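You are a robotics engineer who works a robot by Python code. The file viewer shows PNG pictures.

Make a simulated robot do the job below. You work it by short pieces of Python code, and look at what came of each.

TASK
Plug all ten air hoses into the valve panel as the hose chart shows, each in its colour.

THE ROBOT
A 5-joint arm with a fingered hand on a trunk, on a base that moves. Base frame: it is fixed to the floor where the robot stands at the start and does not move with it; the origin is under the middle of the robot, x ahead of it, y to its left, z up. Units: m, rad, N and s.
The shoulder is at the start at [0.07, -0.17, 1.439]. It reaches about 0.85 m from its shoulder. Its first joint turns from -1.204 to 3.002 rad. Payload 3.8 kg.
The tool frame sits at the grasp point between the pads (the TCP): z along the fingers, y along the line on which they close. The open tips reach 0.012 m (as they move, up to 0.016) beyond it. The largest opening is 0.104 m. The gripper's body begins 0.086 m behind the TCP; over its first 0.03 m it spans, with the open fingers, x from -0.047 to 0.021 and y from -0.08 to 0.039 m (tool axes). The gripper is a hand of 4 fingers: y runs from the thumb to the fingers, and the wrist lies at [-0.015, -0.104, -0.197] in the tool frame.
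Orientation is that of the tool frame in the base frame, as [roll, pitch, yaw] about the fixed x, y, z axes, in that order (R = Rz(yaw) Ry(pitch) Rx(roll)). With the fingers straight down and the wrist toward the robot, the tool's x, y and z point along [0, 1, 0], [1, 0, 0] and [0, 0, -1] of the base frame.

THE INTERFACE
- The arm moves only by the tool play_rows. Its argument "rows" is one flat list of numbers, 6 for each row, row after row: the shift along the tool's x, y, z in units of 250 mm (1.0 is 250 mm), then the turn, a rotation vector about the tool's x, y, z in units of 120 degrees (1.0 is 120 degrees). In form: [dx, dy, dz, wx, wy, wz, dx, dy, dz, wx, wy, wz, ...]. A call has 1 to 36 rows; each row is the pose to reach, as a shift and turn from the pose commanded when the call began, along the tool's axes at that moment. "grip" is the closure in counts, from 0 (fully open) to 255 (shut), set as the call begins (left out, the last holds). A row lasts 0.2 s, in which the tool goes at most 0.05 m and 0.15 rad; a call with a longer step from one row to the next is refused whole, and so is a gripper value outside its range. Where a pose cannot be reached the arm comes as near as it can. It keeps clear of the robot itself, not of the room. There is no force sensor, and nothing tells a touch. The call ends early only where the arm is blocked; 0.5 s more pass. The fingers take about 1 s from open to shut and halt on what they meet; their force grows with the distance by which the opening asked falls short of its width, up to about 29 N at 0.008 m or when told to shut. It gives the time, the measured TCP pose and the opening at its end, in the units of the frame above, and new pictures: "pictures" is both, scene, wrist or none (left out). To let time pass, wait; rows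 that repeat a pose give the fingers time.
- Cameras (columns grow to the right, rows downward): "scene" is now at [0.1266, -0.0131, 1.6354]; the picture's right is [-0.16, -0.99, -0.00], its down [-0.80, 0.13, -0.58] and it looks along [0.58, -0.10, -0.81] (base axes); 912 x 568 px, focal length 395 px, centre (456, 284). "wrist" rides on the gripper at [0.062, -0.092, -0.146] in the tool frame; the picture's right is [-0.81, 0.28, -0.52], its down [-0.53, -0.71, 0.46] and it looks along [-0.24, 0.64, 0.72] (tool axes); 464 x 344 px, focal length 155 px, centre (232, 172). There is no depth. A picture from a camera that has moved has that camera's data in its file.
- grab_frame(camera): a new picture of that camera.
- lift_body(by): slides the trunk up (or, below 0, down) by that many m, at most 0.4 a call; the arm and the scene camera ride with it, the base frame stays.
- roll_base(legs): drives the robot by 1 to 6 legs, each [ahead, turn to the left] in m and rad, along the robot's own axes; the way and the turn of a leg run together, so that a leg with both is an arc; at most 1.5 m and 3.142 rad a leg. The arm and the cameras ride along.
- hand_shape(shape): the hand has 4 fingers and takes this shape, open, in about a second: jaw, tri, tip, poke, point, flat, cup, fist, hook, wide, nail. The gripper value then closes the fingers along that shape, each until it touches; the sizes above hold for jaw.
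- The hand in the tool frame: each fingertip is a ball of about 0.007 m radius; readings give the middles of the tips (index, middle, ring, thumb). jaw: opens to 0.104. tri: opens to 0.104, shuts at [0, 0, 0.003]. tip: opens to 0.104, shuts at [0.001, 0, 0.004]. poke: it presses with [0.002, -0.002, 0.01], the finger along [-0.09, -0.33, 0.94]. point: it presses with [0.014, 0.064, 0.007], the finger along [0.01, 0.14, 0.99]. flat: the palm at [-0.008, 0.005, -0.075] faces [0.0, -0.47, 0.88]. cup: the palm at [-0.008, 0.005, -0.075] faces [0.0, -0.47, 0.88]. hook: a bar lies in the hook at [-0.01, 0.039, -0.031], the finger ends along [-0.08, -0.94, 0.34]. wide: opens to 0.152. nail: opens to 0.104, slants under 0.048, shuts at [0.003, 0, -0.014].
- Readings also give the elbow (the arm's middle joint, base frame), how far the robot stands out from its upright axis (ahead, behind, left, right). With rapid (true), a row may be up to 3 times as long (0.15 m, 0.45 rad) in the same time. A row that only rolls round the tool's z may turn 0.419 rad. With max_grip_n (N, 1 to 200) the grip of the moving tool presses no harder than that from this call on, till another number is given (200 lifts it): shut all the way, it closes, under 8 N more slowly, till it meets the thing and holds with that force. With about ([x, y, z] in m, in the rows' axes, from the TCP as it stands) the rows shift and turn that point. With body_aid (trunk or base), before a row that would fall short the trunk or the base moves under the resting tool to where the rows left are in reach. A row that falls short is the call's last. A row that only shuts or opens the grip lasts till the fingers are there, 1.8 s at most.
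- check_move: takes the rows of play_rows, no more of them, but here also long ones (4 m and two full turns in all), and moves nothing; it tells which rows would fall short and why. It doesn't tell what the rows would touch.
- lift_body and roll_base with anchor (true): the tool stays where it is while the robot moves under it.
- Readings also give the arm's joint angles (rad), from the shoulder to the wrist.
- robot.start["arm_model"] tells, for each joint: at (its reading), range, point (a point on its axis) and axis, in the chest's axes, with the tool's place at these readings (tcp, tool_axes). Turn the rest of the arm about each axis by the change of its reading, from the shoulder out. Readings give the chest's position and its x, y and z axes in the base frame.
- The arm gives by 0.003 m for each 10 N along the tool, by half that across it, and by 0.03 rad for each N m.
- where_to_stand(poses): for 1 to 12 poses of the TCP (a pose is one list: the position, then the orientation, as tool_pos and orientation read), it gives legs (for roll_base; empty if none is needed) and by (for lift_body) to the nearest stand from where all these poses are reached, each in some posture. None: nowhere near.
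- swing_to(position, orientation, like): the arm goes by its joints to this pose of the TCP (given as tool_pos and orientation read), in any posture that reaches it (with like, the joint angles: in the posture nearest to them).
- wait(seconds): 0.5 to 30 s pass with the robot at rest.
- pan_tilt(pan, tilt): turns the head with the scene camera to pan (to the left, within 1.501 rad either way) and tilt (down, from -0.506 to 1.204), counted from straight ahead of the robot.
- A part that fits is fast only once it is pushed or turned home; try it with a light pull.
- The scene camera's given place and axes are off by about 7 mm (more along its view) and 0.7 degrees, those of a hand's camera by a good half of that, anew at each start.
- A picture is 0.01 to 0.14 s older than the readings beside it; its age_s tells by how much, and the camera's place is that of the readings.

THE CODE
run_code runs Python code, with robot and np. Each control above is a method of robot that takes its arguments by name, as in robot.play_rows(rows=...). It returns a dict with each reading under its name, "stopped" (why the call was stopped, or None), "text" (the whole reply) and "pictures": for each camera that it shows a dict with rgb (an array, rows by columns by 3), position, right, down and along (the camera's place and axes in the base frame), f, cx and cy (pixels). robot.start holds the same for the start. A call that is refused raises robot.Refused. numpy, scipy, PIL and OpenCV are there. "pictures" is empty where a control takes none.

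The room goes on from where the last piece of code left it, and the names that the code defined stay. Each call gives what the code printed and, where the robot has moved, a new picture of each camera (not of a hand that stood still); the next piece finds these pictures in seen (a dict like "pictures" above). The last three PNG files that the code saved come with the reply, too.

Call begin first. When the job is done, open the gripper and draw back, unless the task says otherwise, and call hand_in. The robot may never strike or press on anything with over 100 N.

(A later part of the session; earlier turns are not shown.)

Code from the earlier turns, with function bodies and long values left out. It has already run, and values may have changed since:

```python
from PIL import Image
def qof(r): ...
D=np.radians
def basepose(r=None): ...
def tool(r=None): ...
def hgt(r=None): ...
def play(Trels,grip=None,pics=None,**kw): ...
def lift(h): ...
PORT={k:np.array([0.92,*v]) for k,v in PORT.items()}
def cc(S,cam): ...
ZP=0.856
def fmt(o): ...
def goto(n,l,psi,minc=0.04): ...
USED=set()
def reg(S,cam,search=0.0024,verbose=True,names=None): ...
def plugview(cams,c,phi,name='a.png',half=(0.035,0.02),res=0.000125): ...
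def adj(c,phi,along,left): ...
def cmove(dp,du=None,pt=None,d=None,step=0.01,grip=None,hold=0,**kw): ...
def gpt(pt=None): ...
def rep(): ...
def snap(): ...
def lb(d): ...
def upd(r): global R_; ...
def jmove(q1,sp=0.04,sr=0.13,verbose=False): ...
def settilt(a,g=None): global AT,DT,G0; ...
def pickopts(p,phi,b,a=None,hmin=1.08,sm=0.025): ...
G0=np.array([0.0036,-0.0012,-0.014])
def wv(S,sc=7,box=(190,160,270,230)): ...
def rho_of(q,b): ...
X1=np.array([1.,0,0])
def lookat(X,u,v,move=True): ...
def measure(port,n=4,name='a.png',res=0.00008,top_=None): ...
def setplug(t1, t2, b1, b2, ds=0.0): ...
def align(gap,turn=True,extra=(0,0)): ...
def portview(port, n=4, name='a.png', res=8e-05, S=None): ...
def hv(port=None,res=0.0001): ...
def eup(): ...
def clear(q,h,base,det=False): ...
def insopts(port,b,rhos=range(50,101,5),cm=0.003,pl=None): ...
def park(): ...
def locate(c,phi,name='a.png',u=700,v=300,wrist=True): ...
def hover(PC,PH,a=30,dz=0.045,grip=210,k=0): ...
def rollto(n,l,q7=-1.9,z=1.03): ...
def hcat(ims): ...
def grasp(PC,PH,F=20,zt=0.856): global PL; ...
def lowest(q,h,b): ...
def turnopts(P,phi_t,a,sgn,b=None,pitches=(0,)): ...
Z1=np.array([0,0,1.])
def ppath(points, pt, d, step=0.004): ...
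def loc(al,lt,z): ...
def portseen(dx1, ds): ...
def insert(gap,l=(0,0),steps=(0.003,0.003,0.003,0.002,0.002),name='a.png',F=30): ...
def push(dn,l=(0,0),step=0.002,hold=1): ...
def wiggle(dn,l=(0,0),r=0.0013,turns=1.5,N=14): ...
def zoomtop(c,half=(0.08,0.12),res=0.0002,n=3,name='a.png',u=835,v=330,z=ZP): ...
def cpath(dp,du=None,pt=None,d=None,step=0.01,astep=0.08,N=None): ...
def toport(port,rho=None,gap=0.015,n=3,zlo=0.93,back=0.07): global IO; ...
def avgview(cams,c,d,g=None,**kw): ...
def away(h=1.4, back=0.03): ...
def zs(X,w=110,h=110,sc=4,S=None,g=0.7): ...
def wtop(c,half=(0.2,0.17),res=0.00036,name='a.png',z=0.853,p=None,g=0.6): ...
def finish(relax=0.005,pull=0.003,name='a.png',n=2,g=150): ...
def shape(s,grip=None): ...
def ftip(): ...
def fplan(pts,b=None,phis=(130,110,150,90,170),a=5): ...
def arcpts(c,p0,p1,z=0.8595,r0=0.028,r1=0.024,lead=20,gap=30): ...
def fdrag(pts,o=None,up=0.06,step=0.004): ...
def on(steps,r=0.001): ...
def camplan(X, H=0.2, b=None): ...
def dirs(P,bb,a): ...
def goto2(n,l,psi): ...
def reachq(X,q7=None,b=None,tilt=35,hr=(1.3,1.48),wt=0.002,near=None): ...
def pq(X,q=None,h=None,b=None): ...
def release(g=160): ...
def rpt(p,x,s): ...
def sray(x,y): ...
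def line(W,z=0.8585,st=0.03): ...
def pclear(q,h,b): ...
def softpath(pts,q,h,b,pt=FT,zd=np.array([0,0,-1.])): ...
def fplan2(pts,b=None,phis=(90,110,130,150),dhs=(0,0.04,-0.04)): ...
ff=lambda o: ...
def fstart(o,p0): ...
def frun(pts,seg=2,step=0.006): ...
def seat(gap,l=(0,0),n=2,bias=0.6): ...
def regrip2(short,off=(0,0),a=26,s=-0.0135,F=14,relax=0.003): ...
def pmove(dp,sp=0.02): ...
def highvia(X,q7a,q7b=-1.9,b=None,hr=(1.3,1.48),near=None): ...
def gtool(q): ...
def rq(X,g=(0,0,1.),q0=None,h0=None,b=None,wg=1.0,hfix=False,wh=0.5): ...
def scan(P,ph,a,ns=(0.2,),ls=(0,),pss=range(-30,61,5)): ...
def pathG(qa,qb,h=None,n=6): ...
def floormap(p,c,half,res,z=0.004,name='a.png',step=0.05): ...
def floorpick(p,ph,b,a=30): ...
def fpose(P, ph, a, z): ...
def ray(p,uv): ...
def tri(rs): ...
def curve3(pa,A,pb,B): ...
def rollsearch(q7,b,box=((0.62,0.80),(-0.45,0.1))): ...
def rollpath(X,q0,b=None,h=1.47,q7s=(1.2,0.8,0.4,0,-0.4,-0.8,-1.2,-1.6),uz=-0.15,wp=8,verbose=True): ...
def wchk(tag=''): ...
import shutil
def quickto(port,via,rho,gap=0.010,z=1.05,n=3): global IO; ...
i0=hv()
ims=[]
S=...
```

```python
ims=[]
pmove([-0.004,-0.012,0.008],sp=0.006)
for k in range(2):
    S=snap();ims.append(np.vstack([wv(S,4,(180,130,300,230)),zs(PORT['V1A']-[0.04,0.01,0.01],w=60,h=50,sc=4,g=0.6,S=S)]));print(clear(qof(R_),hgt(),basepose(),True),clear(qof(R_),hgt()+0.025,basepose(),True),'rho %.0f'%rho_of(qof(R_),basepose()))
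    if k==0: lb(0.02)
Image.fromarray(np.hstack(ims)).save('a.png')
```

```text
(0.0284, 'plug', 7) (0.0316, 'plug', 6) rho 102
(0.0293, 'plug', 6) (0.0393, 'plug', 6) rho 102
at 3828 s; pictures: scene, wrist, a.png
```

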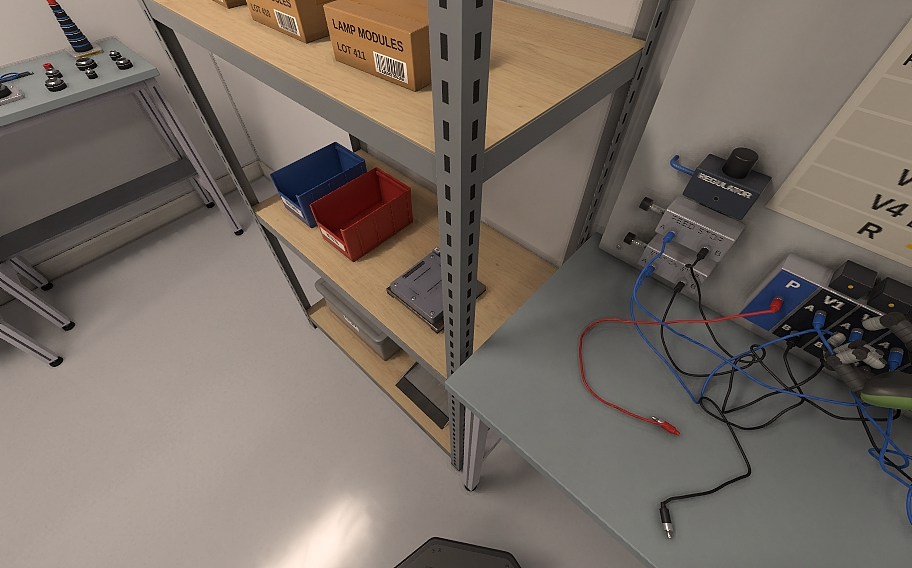

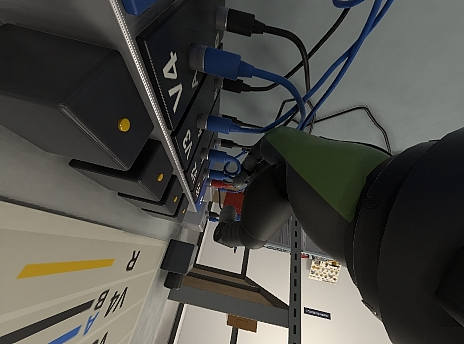

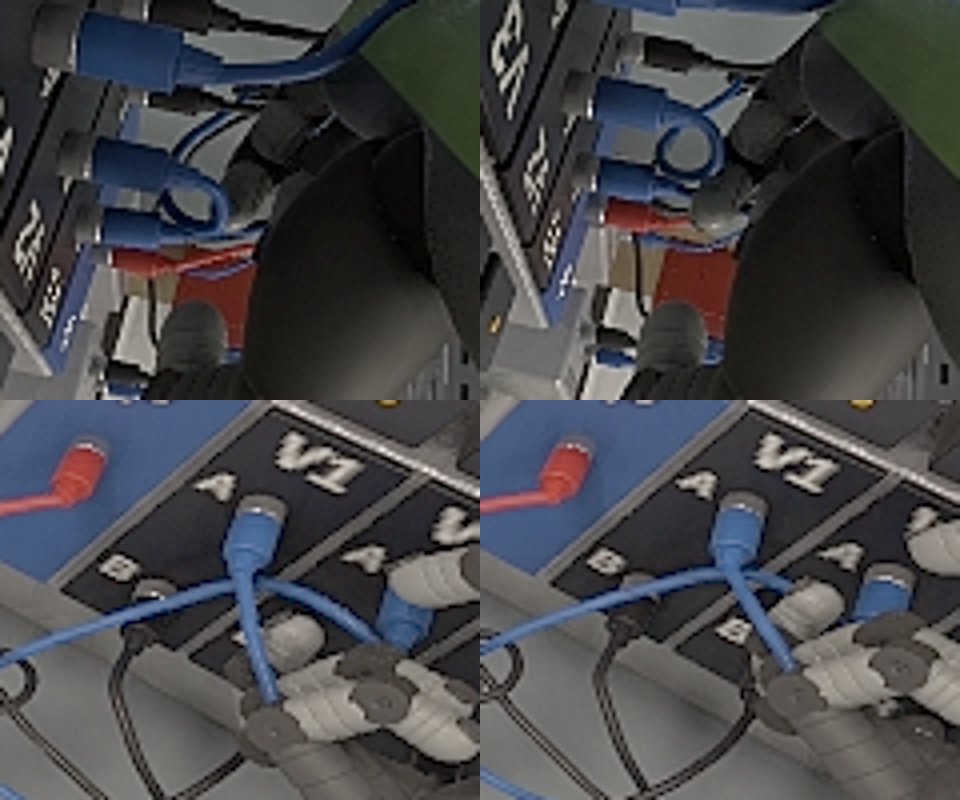

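```python
ims=[]
for k in range(3):
    lb(0.012);S=snap();ims.append(np.vstack([wv(S,4,(180,100,300,200)),zs(PORT['V1A']-[0.05,0.015,0.0],w=60,h=60,sc=4,g=0.6,S=S)]))
Image.fromarray(np.hstack(ims)).save('a.png')
```

```text
at 3831 s; pictures: scene, wrist, a.png
```

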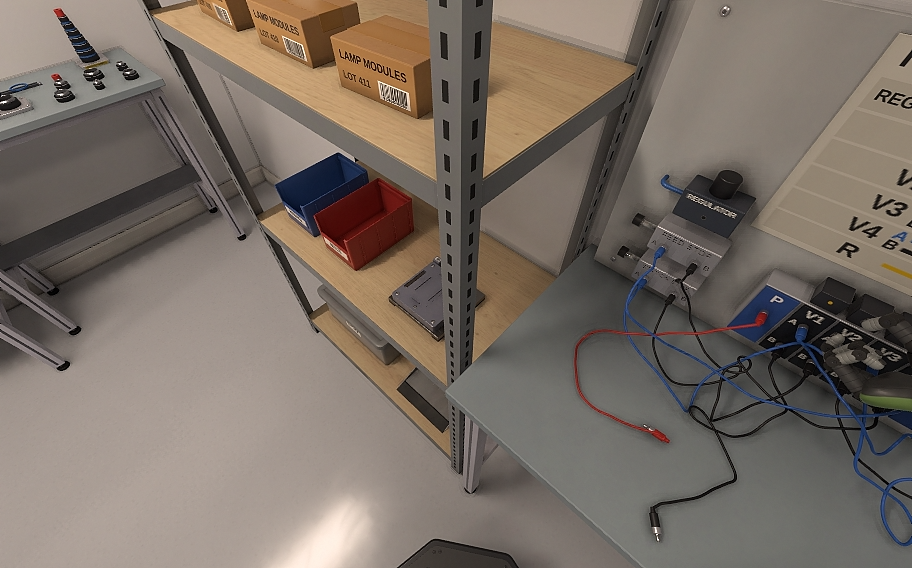

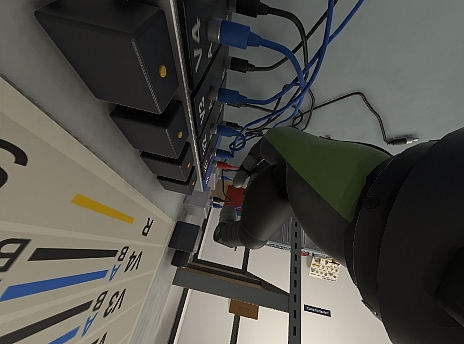

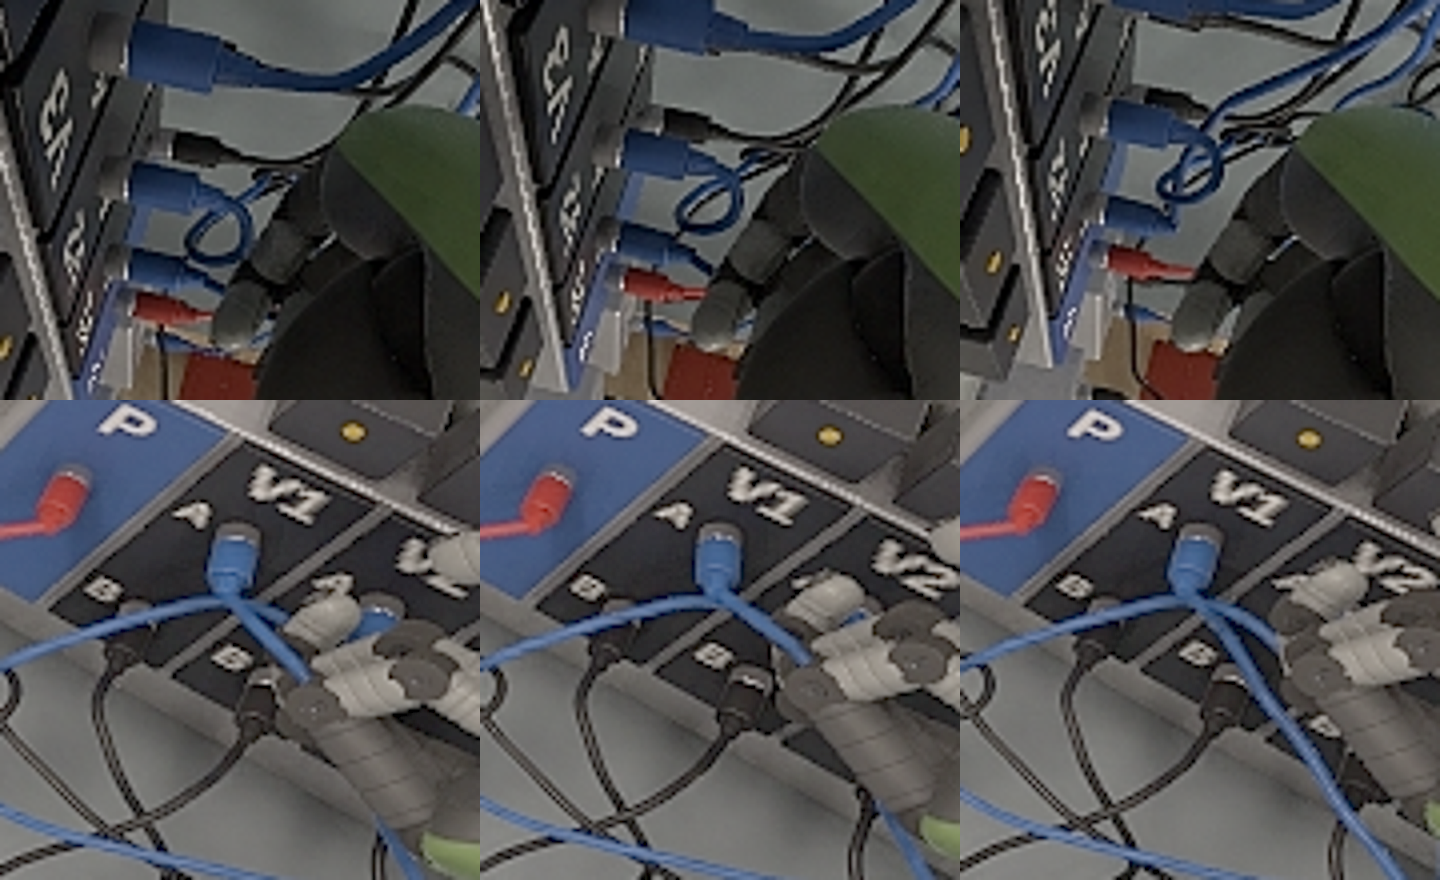

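```python
lb(0.02);pmove([-0.02,0,0.01]);portview('V1A',3,'a.png',res=0.000116);play([np.eye(4)],grip=210);rollto(0.75,-0.1,q7=1.4,z=1.11);park()
for l_ in (0.22,0.27,0.315):
    for ps_ in (20,30,40):
        bb=(0.215,l_,D(ps_));print(l_,ps_,[(o['rho'],round(o['c'],3),round(float(o['vis']),1),round(float(o['s']),2),round(o['m'],2)) for o in insopts('REG',bb,range(60,101,10))],bool(pickopts(np.array([0.69,0.037,ZP]),D(92),bb,D(30))),[ph for ph in range(120,230,15) if pickopts(np.array([0.60,0.15,ZP]),D(ph),bb,D(30))])
```

```text
via [-1.05  1.8   1.9  -0.2   0.  ] h 1.47 [ 0.7576 -0.1039  1.0495] tilt 29
0.22 20 [] True [120, 135, 150, 165]
0.22 30 [(60, 0.03, -8.5, 0.1, 0.17), (70, 0.027, -4.0, 0.1, 0.34), (80, 0.024, 6.2, 0.09, 0.49), (90, 0.024, 11.6, 0.08, 0.6)] True [120, 135, 150, 165, 180, 195, 210]
0.22 40 [(70, 0.027, 0.9, 0.11, 0.23), (80, 0.024, 9.5, 0.11, 0.35), (90, 0.024, 9.9, 0.11, 0.46)] True [120, 135]
0.27 20 [(70, 0.027, 1.6, 0.06, 0.15)] True [120, 135, 150, 165, 180, 195]
0.27 30 [(60, 0.03, -6.7, 0.1, 0.14), (70, 0.027, 1.0, 0.1, 0.29), (80, 0.024, 10.9, 0.1, 0.42), (90, 0.024, 13.0, 0.09, 0.54)] True [120, 135, 150]
0.27 40 [(80, 0.024, 8.1, 0.11, 0.33), (90, 0.024, 8.5, 0.11, 0.43)] False [120]
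0.315 20 [(60, 0.03, -5.9, 0.09, 0.18), (70, 0.027, 4.5, 0.08, 0.28)] True [120, 135, 150, 165, 180]
0.315 30 [(60, 0.03, -3.1, 0.1, 0.12), (70, 0.027, 5.3, 0.1, 0.26), (80, 0.024, 10.9, 0.1, 0.38), (90, 0.024, 11.6, 0.1, 0.5), (100, 0.026, 12.4, 0.09, 0.62)] True [120, 135]
0.315 40 [(80, 0.024, 7.1, 0.1, 0.31), (90, 0.024, 7.5, 0.11, 0.42), (100, 0.026, 7.8, 0.11, 0.52)] True [120]
at 3852 s; pictures: scene, wrist, a.png
```

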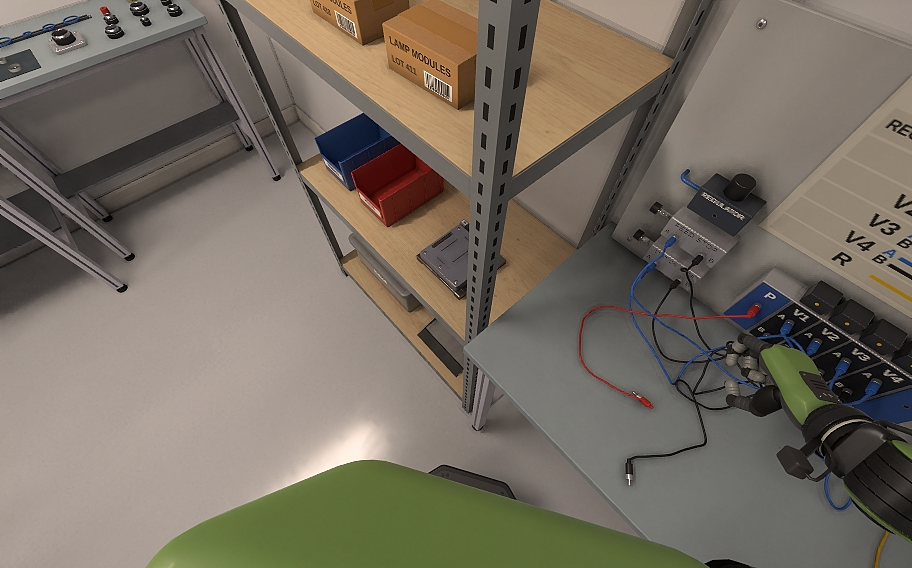

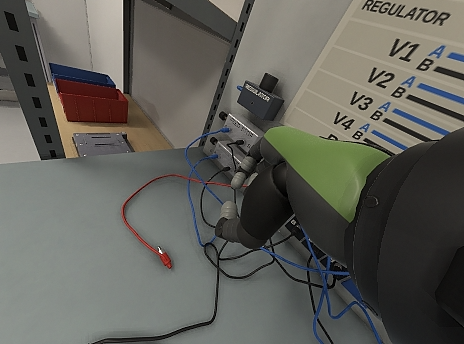

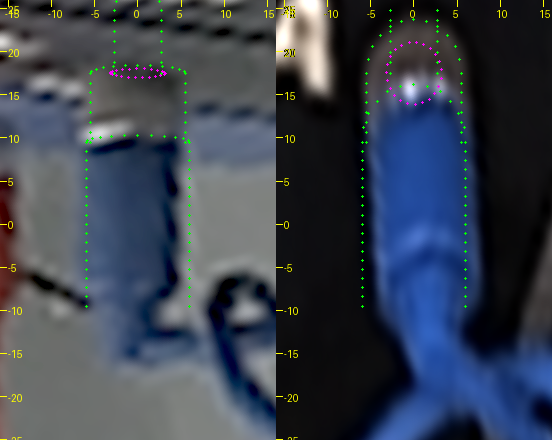

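```python
goto2(0.212,0.24,30);PC=np.array([0.6905,0.037,ZP]);PH=93;hover(adj(PC,PH,-25,0),PH,30,dz=0.05);rep()
lookat(PC,700,300);S=snap();plugview([reg(S,'scene',verbose=False),cc(S,'wrist')],np.array([PC[0],PC[1],0.858]),PH,half=(0.04,0.025))
Image.fromarray(wv(S,7,(170,150,270,240))).save('b.png')
```

```text
t=3864 base n 0.216 l 0.240 psi 27.0 h 1.420 q [-0.7    1.299  2.103 -0.298  1.4  ] tcp [0.7166 0.1424 1.036 ] w 0.019 out [0.449, 0.272, 0.309, 0.571]
t=3865 base n 0.216 l 0.242 psi 29.9 h 1.420 q [-0.7    1.299  2.101 -0.298  1.4  ] tcp [0.722  0.1685 1.035 ] w 0.019 out [0.45, 0.272, 0.309, 0.571]
q=[-0.81  1.06  1.59  0.07  1.74] h=1.357 c=0.044 m=0.338 s=0.082
G [0.6911 0.0118 0.9077] phi 93.0 pitch 0.0 ytilt -0.1 h 1.407 w 0.0190 tips [ 0.0028  0.0173 -0.0134  0.0028 -0.0165 -0.0145] tipz [0.9068 0.9078]
at 3870 s; pictures: scene, wrist, a.png, b.png
```

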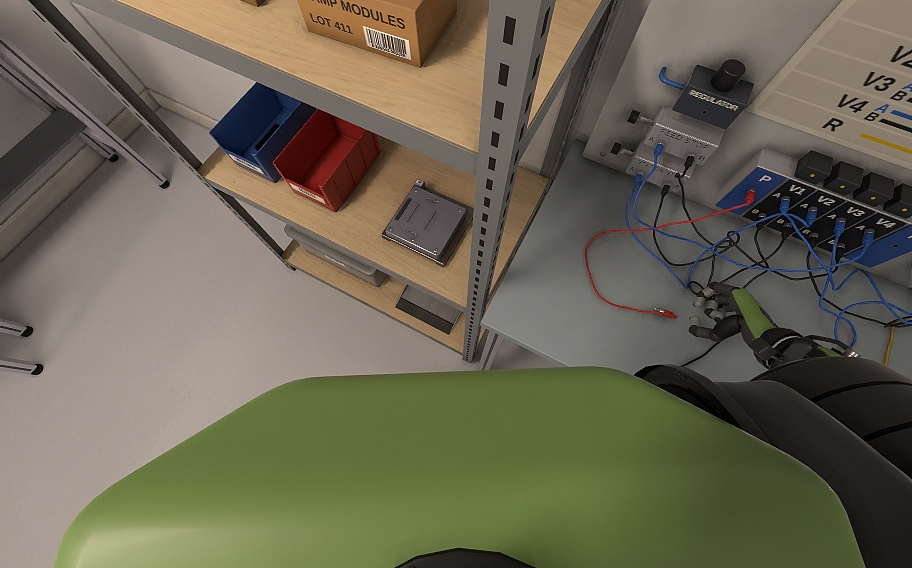

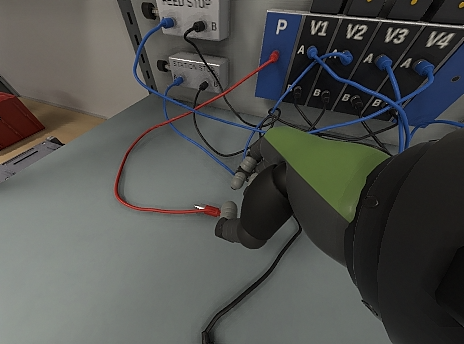

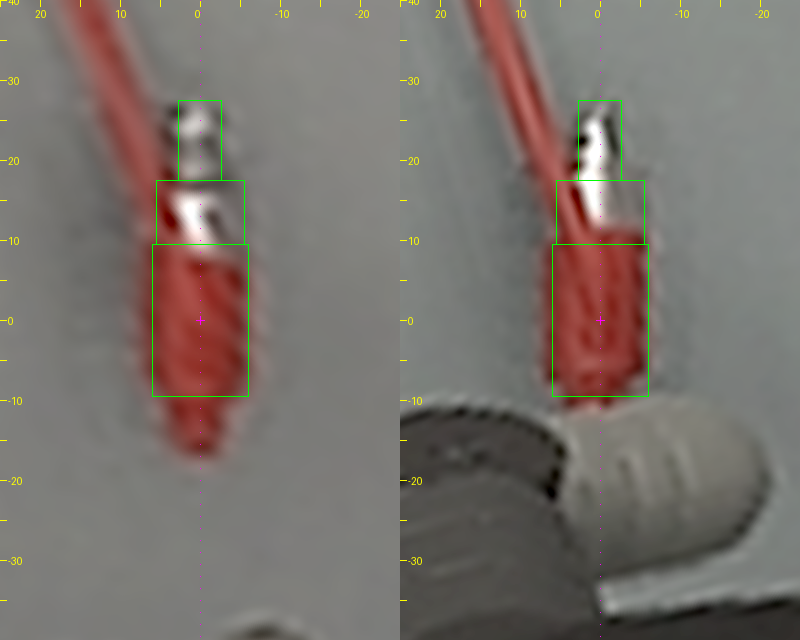

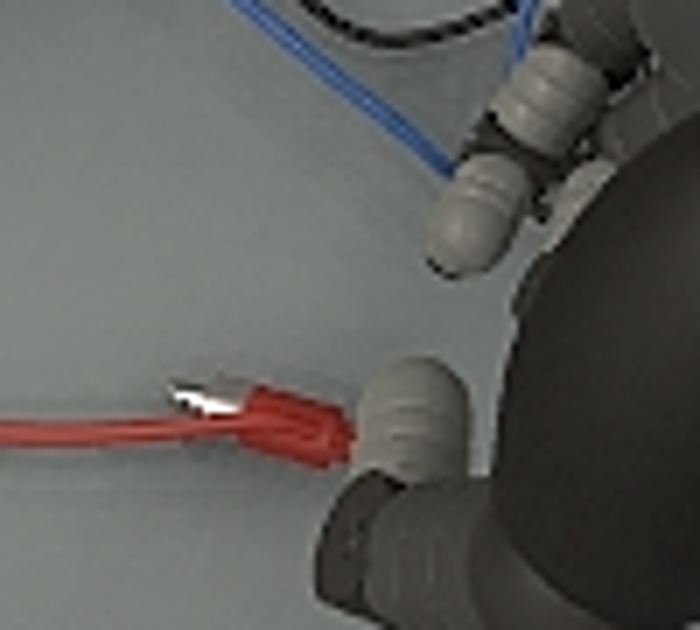

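```python
P=adj(PC,PH,36,13);print(P);hover(P,111,20,dz=0.03,grip=210);ok=grasp(P,111,F=10,zt=0.8575);lb(0.03);rep();Image.fromarray(zs(gpt(),w=70,h=70,sc=4)).save('b.png')
```

```text
[0.6756 0.0723 0.856 ]
q=[-0.92  1.31  1.89 -0.13  1.64] h=1.313 c=0.048 m=0.236 s=0.085
G [0.6758 0.0741 0.8576] phi 111.0 pitch -0.2 ytilt -0.0 h 1.310 w 0.0191 tips [ 0.0029  0.016  -0.0145  0.0035 -0.0167 -0.0166] tipz [0.8578 0.86  ]
G [0.6757 0.0744 0.8578] phi 110.9 pitch -0.1 ytilt 0.0 h 1.311 w 0.0094 tips [ 0.0031  0.0105 -0.0142  0.0034 -0.0121 -0.0151] tipz [0.8578 0.8587]
G [0.6759 0.0731 0.8893] phi 110.9 pitch -0.1 ytilt -0.0 h 1.343 w 0.0000 tips [ 0.0042  0.004  -0.0127  0.0026 -0.0092 -0.0138] tipz [0.8883 0.8888]
G [0.6753 0.0722 0.9191] phi 111.0 pitch -0.1 ytilt -0.0 h 1.373 w 0.0000 tips [ 0.0042  0.004  -0.0127  0.0026 -0.0092 -0.0138] tipz [0.9181 0.9186]
at 3883 s; pictures: scene, wrist, a.png, b.png
```

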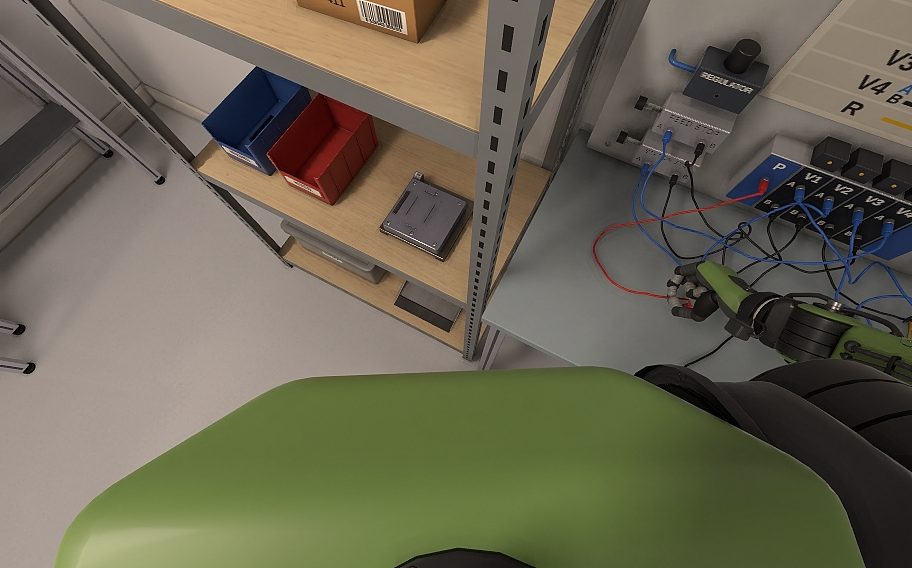

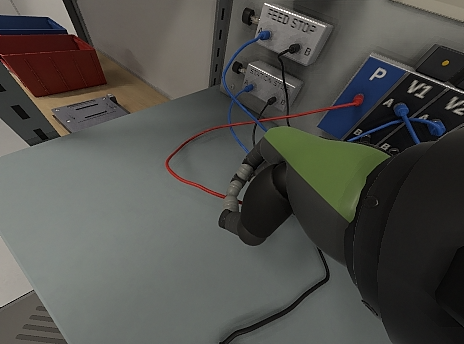

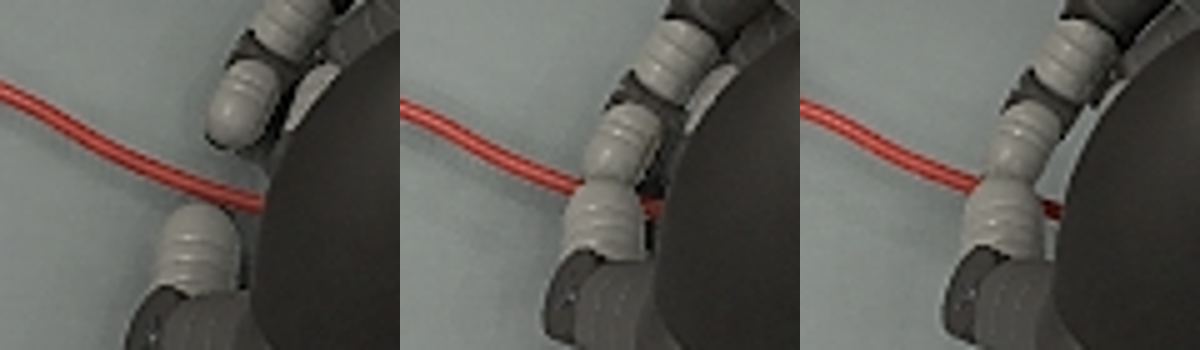

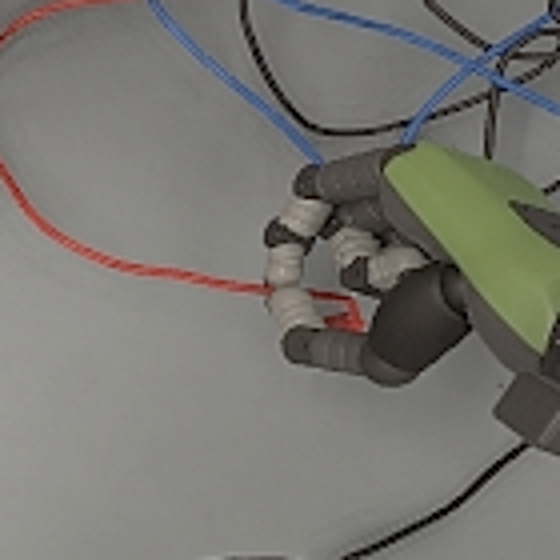

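```python
settilt(10);b=basepose()
for ph in (85,90,95,100,105):
    oo=pickopts(np.array([0.645,0.11,ZP]),D(ph),b);o2=pickopts(np.array([0.68,0.11,ZP]),D(ph),b);print(ph,[fmt(o) for o in oo[:1]],[fmt(o) for o in o2[:1]])
def lowgo(P,ph,z):
    oo=pickopts(np.array([P[0],P[1],ZP]),D(ph),basepose());o=min(oo,key=lambda o:np.abs(o['q']-qof(R_)).max());h=o['h']+z-ZP
    if h>hgt()+0.003: lift(h)
    assert jmove(o['q'],sp=0.012,sr=0.08);lift(h)
lowgo((0.645,0.11),100,0.925);rep();lookat((0.65,0.07,0.86),600,250);Image.fromarray(np.hstack([zs(gpt(),w=60,h=60,sc=4),wv(snap(),4,(190,150,310,270))])).save('b.png')
```

```text
85 [] ['q=[-0.96  1.66  2.36 -1.03  2.25] h=1.23 c=0.048 m=0.151 s=0.029']
90 [] ['q=[-0.92  1.56  2.32 -0.93  2.08] h=1.24 c=0.048 m=0.192 s=0.032']
95 [] ['q=[-0.91  1.5   2.28 -0.83  1.95] h=1.25 c=0.048 m=0.238 s=0.037']
100 ['q=[-0.88  1.24  2.27 -0.78  1.62] h=1.276 c=0.048 m=0.246 s=0.033'] ['q=[-0.9   1.47  2.23 -0.74  1.85] h=1.258 c=0.048 m=0.251 s=0.043']
105 ['q=[-0.9   1.27  2.23 -0.68  1.58] h=1.281 c=0.048 m=0.253 s=0.042'] ['q=[-0.9   1.46  2.19 -0.64  1.77] h=1.264 c=0.048 m=0.249 s=0.05']
G [0.644  0.1118 0.9263] phi 100.2 pitch 0.5 ytilt -0.0 h 1.347 w 0.0000 tips [ 0.0042  0.004  -0.0127  0.0026 -0.0092 -0.0138] tipz [0.9251 0.9259]
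at 3887 s; pictures: scene, wrist, b.png
```

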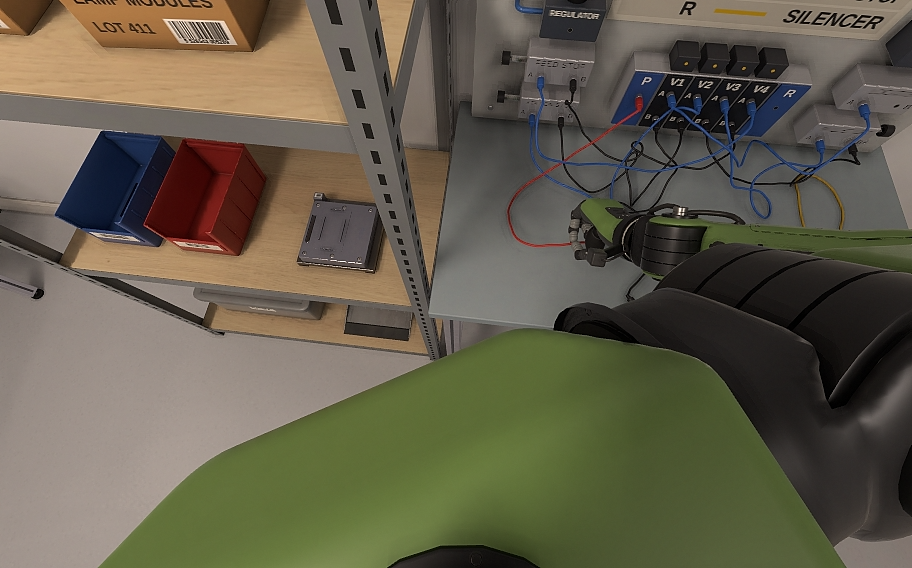

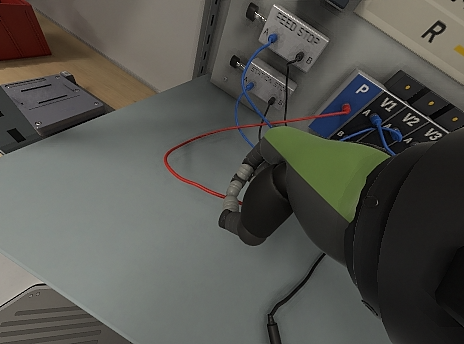

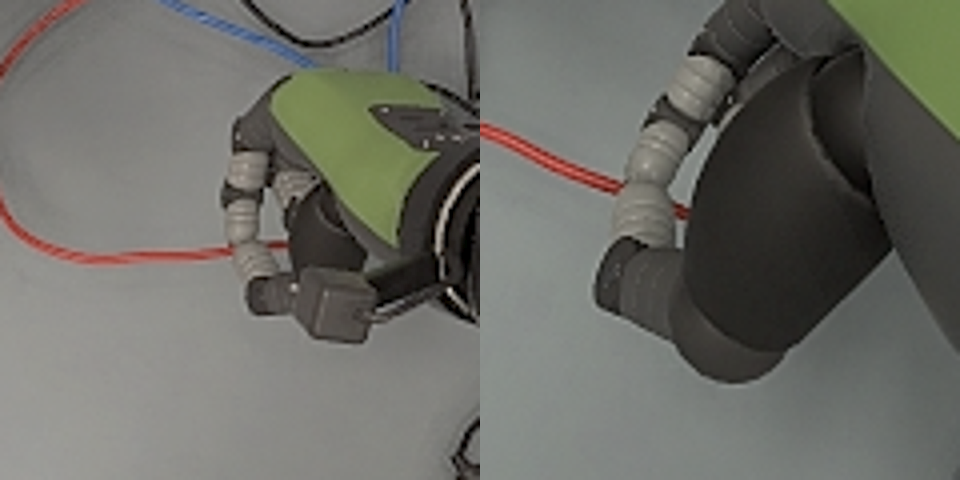

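```python
lb(0.903-gpt()[2])
def ppm(dp,step=0.005):
    # position-only move that keeps the tool's z axis
    T=tool();rel,_=ppath([gpt()+np.array(dp)],G0,Z1,step=step);return play(rel)
for dp in ([0.012,0,-0.008],[0.012,0,-0.012],[0.008,0,-0.012]):
    pmove(dp,sp=0.006);rep()
lb(0.864-gpt()[2]);play([np.eye(4)],grip=205);lb(0.07);pmove([0.0,-0.06,0.02])
lookat((0.66,0.08,0.86),600,250);S=snap();ps=reg(S,'scene',verbose=False);a_=wtop((0.68,0.1),(0.1,0.12),0.0004,None,z=ZP,p=ps);b_=wtop((0.68,0.1),(0.1,0.12),0.0004,None,z=ZP,p=cc(S,'wrist'));Image.fromarray(np.hstack([a_,b_])).save('a.png')
```

```text
G [0.6577 0.1138 0.8952] phi 98.6 pitch 4.3 ytilt 1.5 h 1.324 w 0.0000 tips [ 0.0042  0.004  -0.0127  0.0026 -0.0092 -0.0138] tipz [0.8942 0.8946]
G [0.6696 0.1143 0.8826] phi 92.0 pitch 9.3 ytilt 2.5 h 1.324 w 0.0000 tips [ 0.0042  0.004  -0.0127  0.0026 -0.0092 -0.0138] tipz [0.8818 0.8818]
G [0.6766 0.1152 0.8688] phi 86.0 pitch 12.2 ytilt 2.2 h 1.324 w 0.0000 tips [ 0.0042  0.004  -0.0127  0.0026 -0.0092 -0.0138] tipz [0.868  0.8679]
at 3896 s; pictures: scene, wrist, a.png
```

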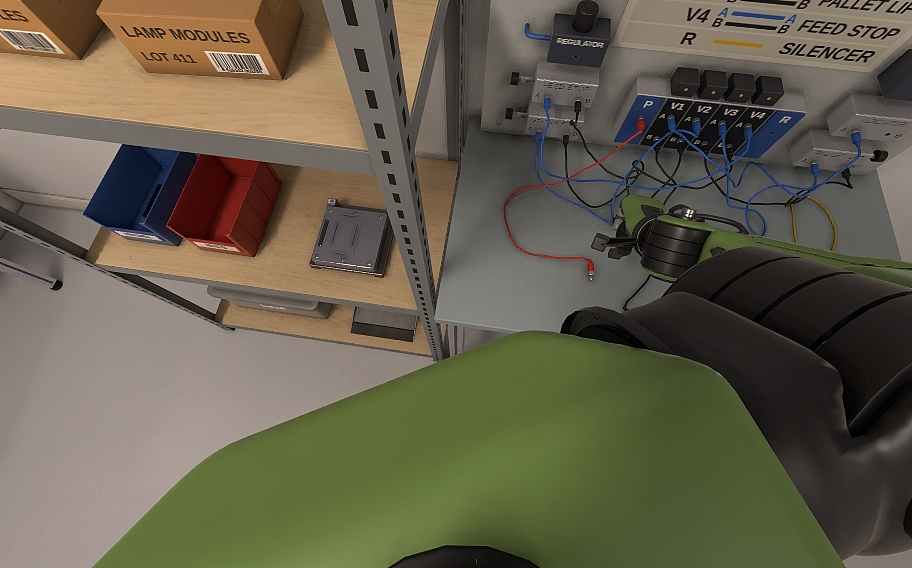

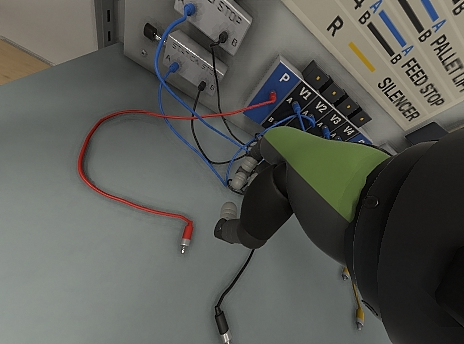

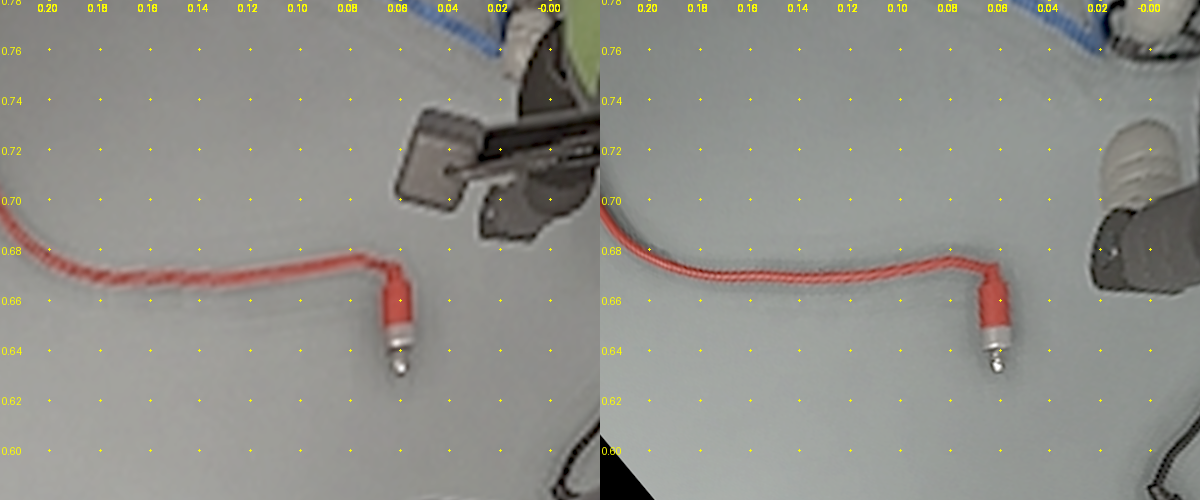

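```python
PC=np.array([0.659,0.0615,ZP]);PH=182;b=basepose();scan(PC,PH,30,ns=(b[0],),ls=(b[1],),pss=range(0,36,3))
settilt(30);lb(0.03)
```

```text
n 0.22 l 0.24 [(18, 0.22, 0.091), (21, 0.13, 0.106)]
at 3897 s; pictures: scene, wrist
```

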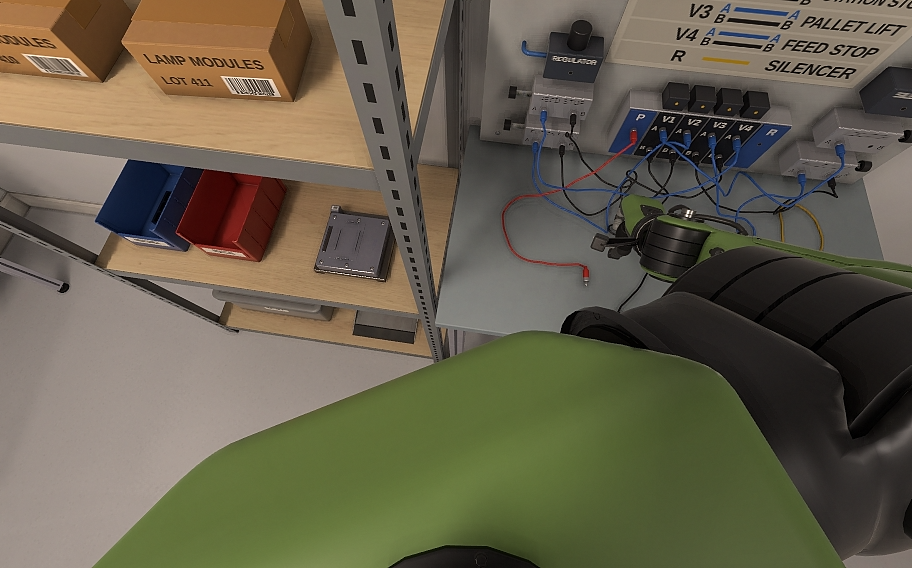

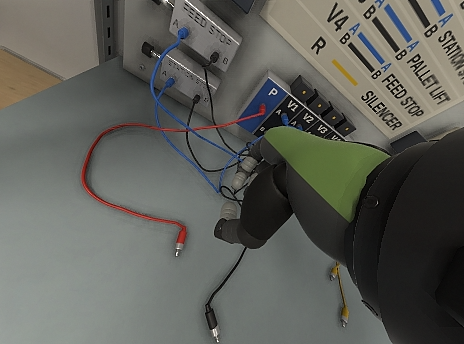

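```python
goto2(b[0],b[1],19);hover(PC,PH,30,dz=0.04);rep();locate(PC,PH,u=700,v=300);print(clear(pickopts(PC,D(PH),basepose())[0]['q'],pickopts(PC,D(PH),basepose())[0]['h'],basepose(),True))
```

```text
t=3898 base n 0.216 l 0.241 psi 19.1 h 1.418 q [-0.789  1.126  2.213 -1.066  1.625] tcp [ 0.6353 -0.0331  0.9741] w 0.0204 out [0.358, 0.272, 0.309, 0.555]
q=[-0.97  2.25  1.62  1.05  1.42] h=1.138 c=0.044 m=0.187 s=0.098
G [0.6616 0.0622 0.8984] phi -178.0 pitch 0.0 ytilt -0.1 h 1.174 w 0.0204 tips [ 0.0032  0.0172 -0.0131  0.0037 -0.0182 -0.0153] tipz [0.8974 0.8996]
(0.0415, 'table', 7)
at 3907 s; pictures: scene, wrist, a.png
```

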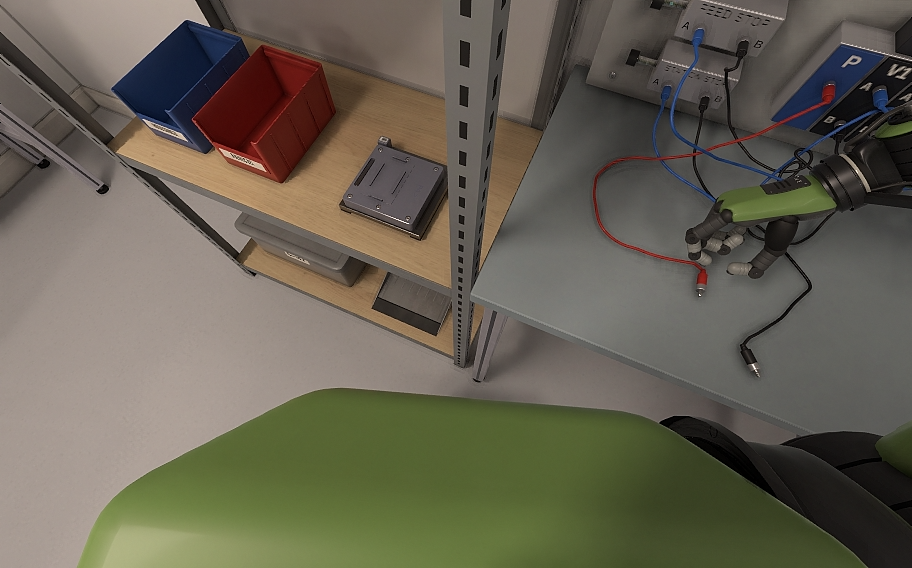

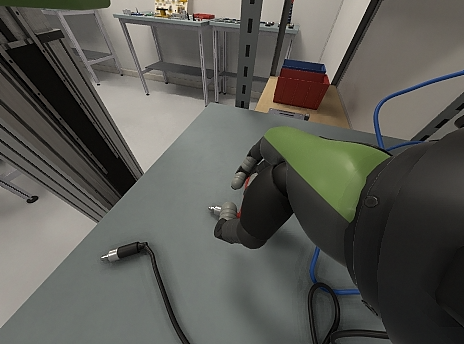

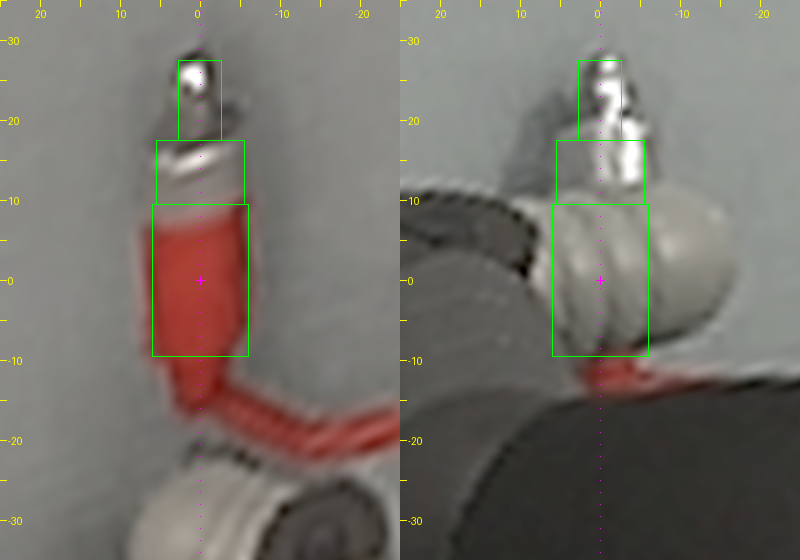

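```python
P=adj(PC,PH,0,-0.5);ok=grasp(P,PH,F=10,zt=0.855);t0=R_['clock'];shutil.copy('a.png','b.png')
if ok:
    lb(0.10);b=basepose();goto(b[0],b[1],31,minc=0.03);wchk('turned')
    quickto('REG',(0.78,0.08),85,gap=0.010,z=1.09);print('held',R_['clock']-t0)
```

```text
G [0.6599 0.0633 0.858 ] phi -177.9 pitch 0.2 ytilt 0.4 h 1.129 w 0.0199 tips [ 0.0032  0.0154 -0.0138  0.0035 -0.0176 -0.0152] tipz [0.8577 0.8589]
G [0.6618 0.0632 0.8573] phi -177.8 pitch 0.1 ytilt 0.3 h 1.129 w 0.0112 tips [ 0.0037  0.0109 -0.0142  0.0039 -0.0131 -0.0154] tipz [0.8576 0.8586]
G [0.6624 0.0619 0.8858] phi -177.9 pitch 0.1 ytilt 0.4 h 1.162 w 0.0068 tips [ 0.0043  0.0096 -0.0136  0.0013 -0.0134 -0.015 ] tipz [0.8859 0.8854]
t=3917 base n 0.216 l 0.242 psi 31.1 h 1.262 q [-0.955  2.251  1.614  1.07   1.429] tcp [0.6849 0.1576 0.9727] w 0.0068 out [0.492, 0.272, 0.309, 0.517]
turned w 0.0068 [0.689 0.157 0.987] [ 0.0043  0.0096 -0.0136  0.0013 -0.0134 -0.015 ]
via [-1.05  1.9   1.8   0.    0.  ] h 1.47 [0.7773 0.084  1.0618] tilt 28
via w 0.0058 [0.74  0.086 1.052] [ 0.0026  0.0098 -0.0137  0.0031 -0.0119 -0.0149]
rolled w 0.0058 [0.796 0.109 1.078] [ 0.0026  0.0098 -0.0137  0.0031 -0.0119 -0.0149]
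rho=85 q=[-0.65  1.91  1.64  0.38 -1.65] h=1.312 c=0.024 fc=0.029 vis=13.023 m=0.497 s=0.097
rho 95
tip gap 10.4 mm; port at x1 1.9 x2 1.1; dir [ 1.      0.0013 -0.0011] e [-0.4282 -0.9037] [-0.9395  0.3425] reg shift [ 0.6 -0.1 -0. ] w 0.0058
(0.0461, 'reg', 7) [-0.571  1.719  1.689  0.419 -1.726]
held 26.300000000000182
at 3940 s; pictures: scene, wrist, b.png, a.png
```

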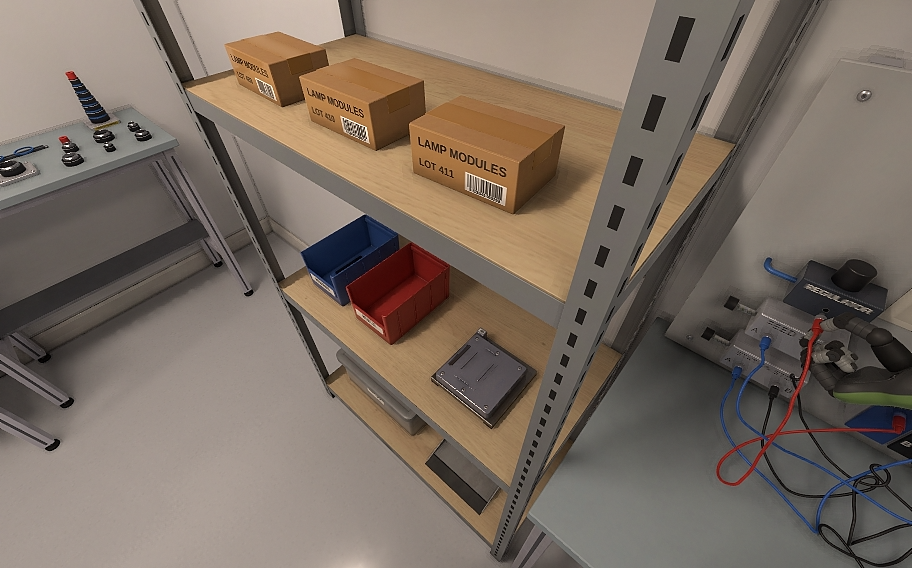

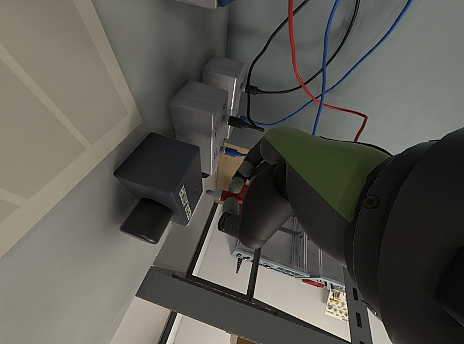

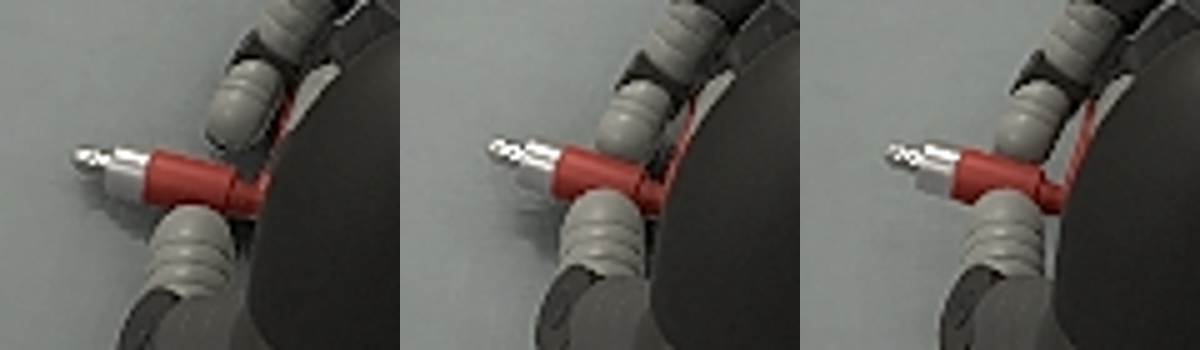

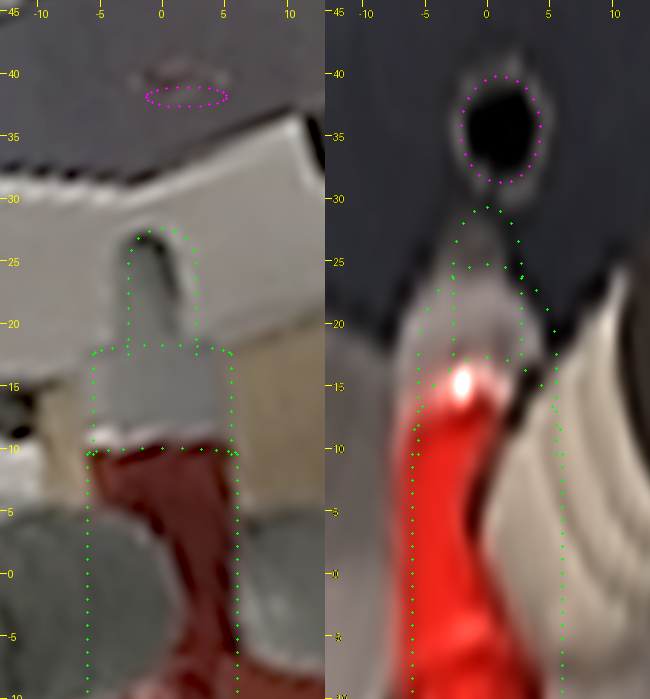

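```python
setplug(-1.2,-1.0,-0.2,-1.6,ds=0.2);portseen(-0.3,1.4);align(0.003);play([np.eye(4)],grip=255,max_grip_n=13);measure('REG',2);print(clear(qof(R_),hgt(),basepose(),True),'rho %.0f'%rho_of(qof(R_),basepose()))
```

```text
plug in hand [ 0.0032 -0.0016 -0.0095] a 23.8 b -3.5
move [ 8.5 -2.8 -1.7]
tip gap 0.9 mm; port at x1 -0.8 x2 -1.0; dir [1.     0.0003 0.0031] e [-0.4871 -0.8733] [-0.939   0.3439] reg shift [ 2.9 -0.1  0.8] w 0.0061
(0.037, 'reg', 7) rho 92
at 3944 s; pictures: scene, wrist, a.png
```

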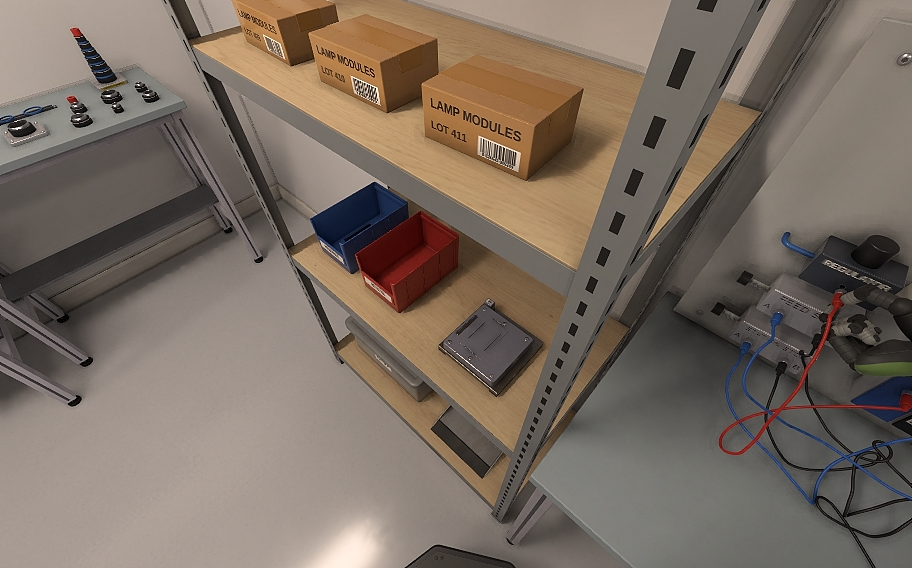

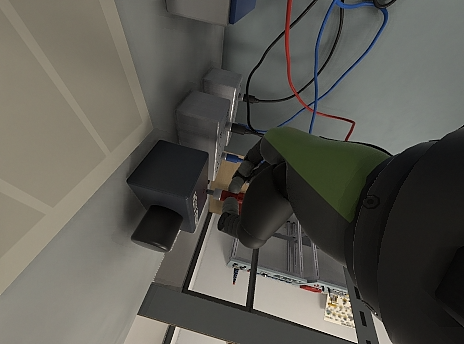

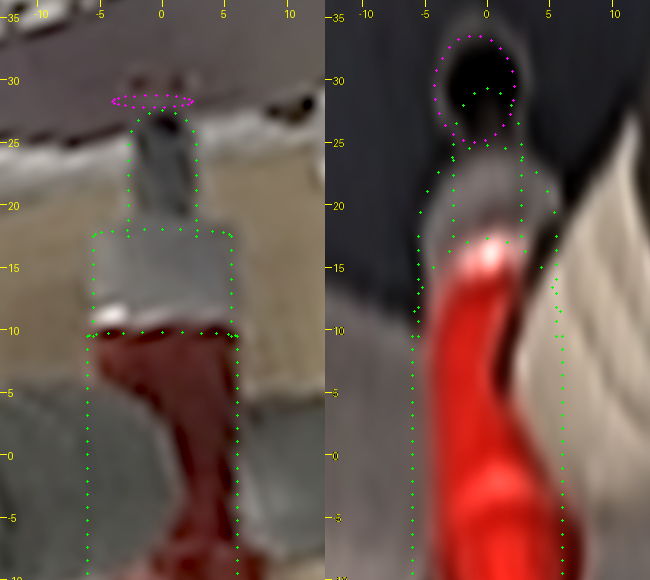

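```python
seat(0.0023,(-0.3,-0.9),3)
```

```text
push 2.8 -> tip [ 1.3 -0.2 -0.9] w 0.0057
wiggle 3.5 -> tip [4.2 0.1 0.2] w 0.0056
wiggle 3.0 -> tip [ 6.6 -0.5 -0.5] w 0.0056
wiggle 3.0 -> tip [ 7.7 -1.3  1.3] w 0.0056
(0.0285, 'reg', 7) rho 87
at 3957 s; pictures: scene, wrist, a.png
```

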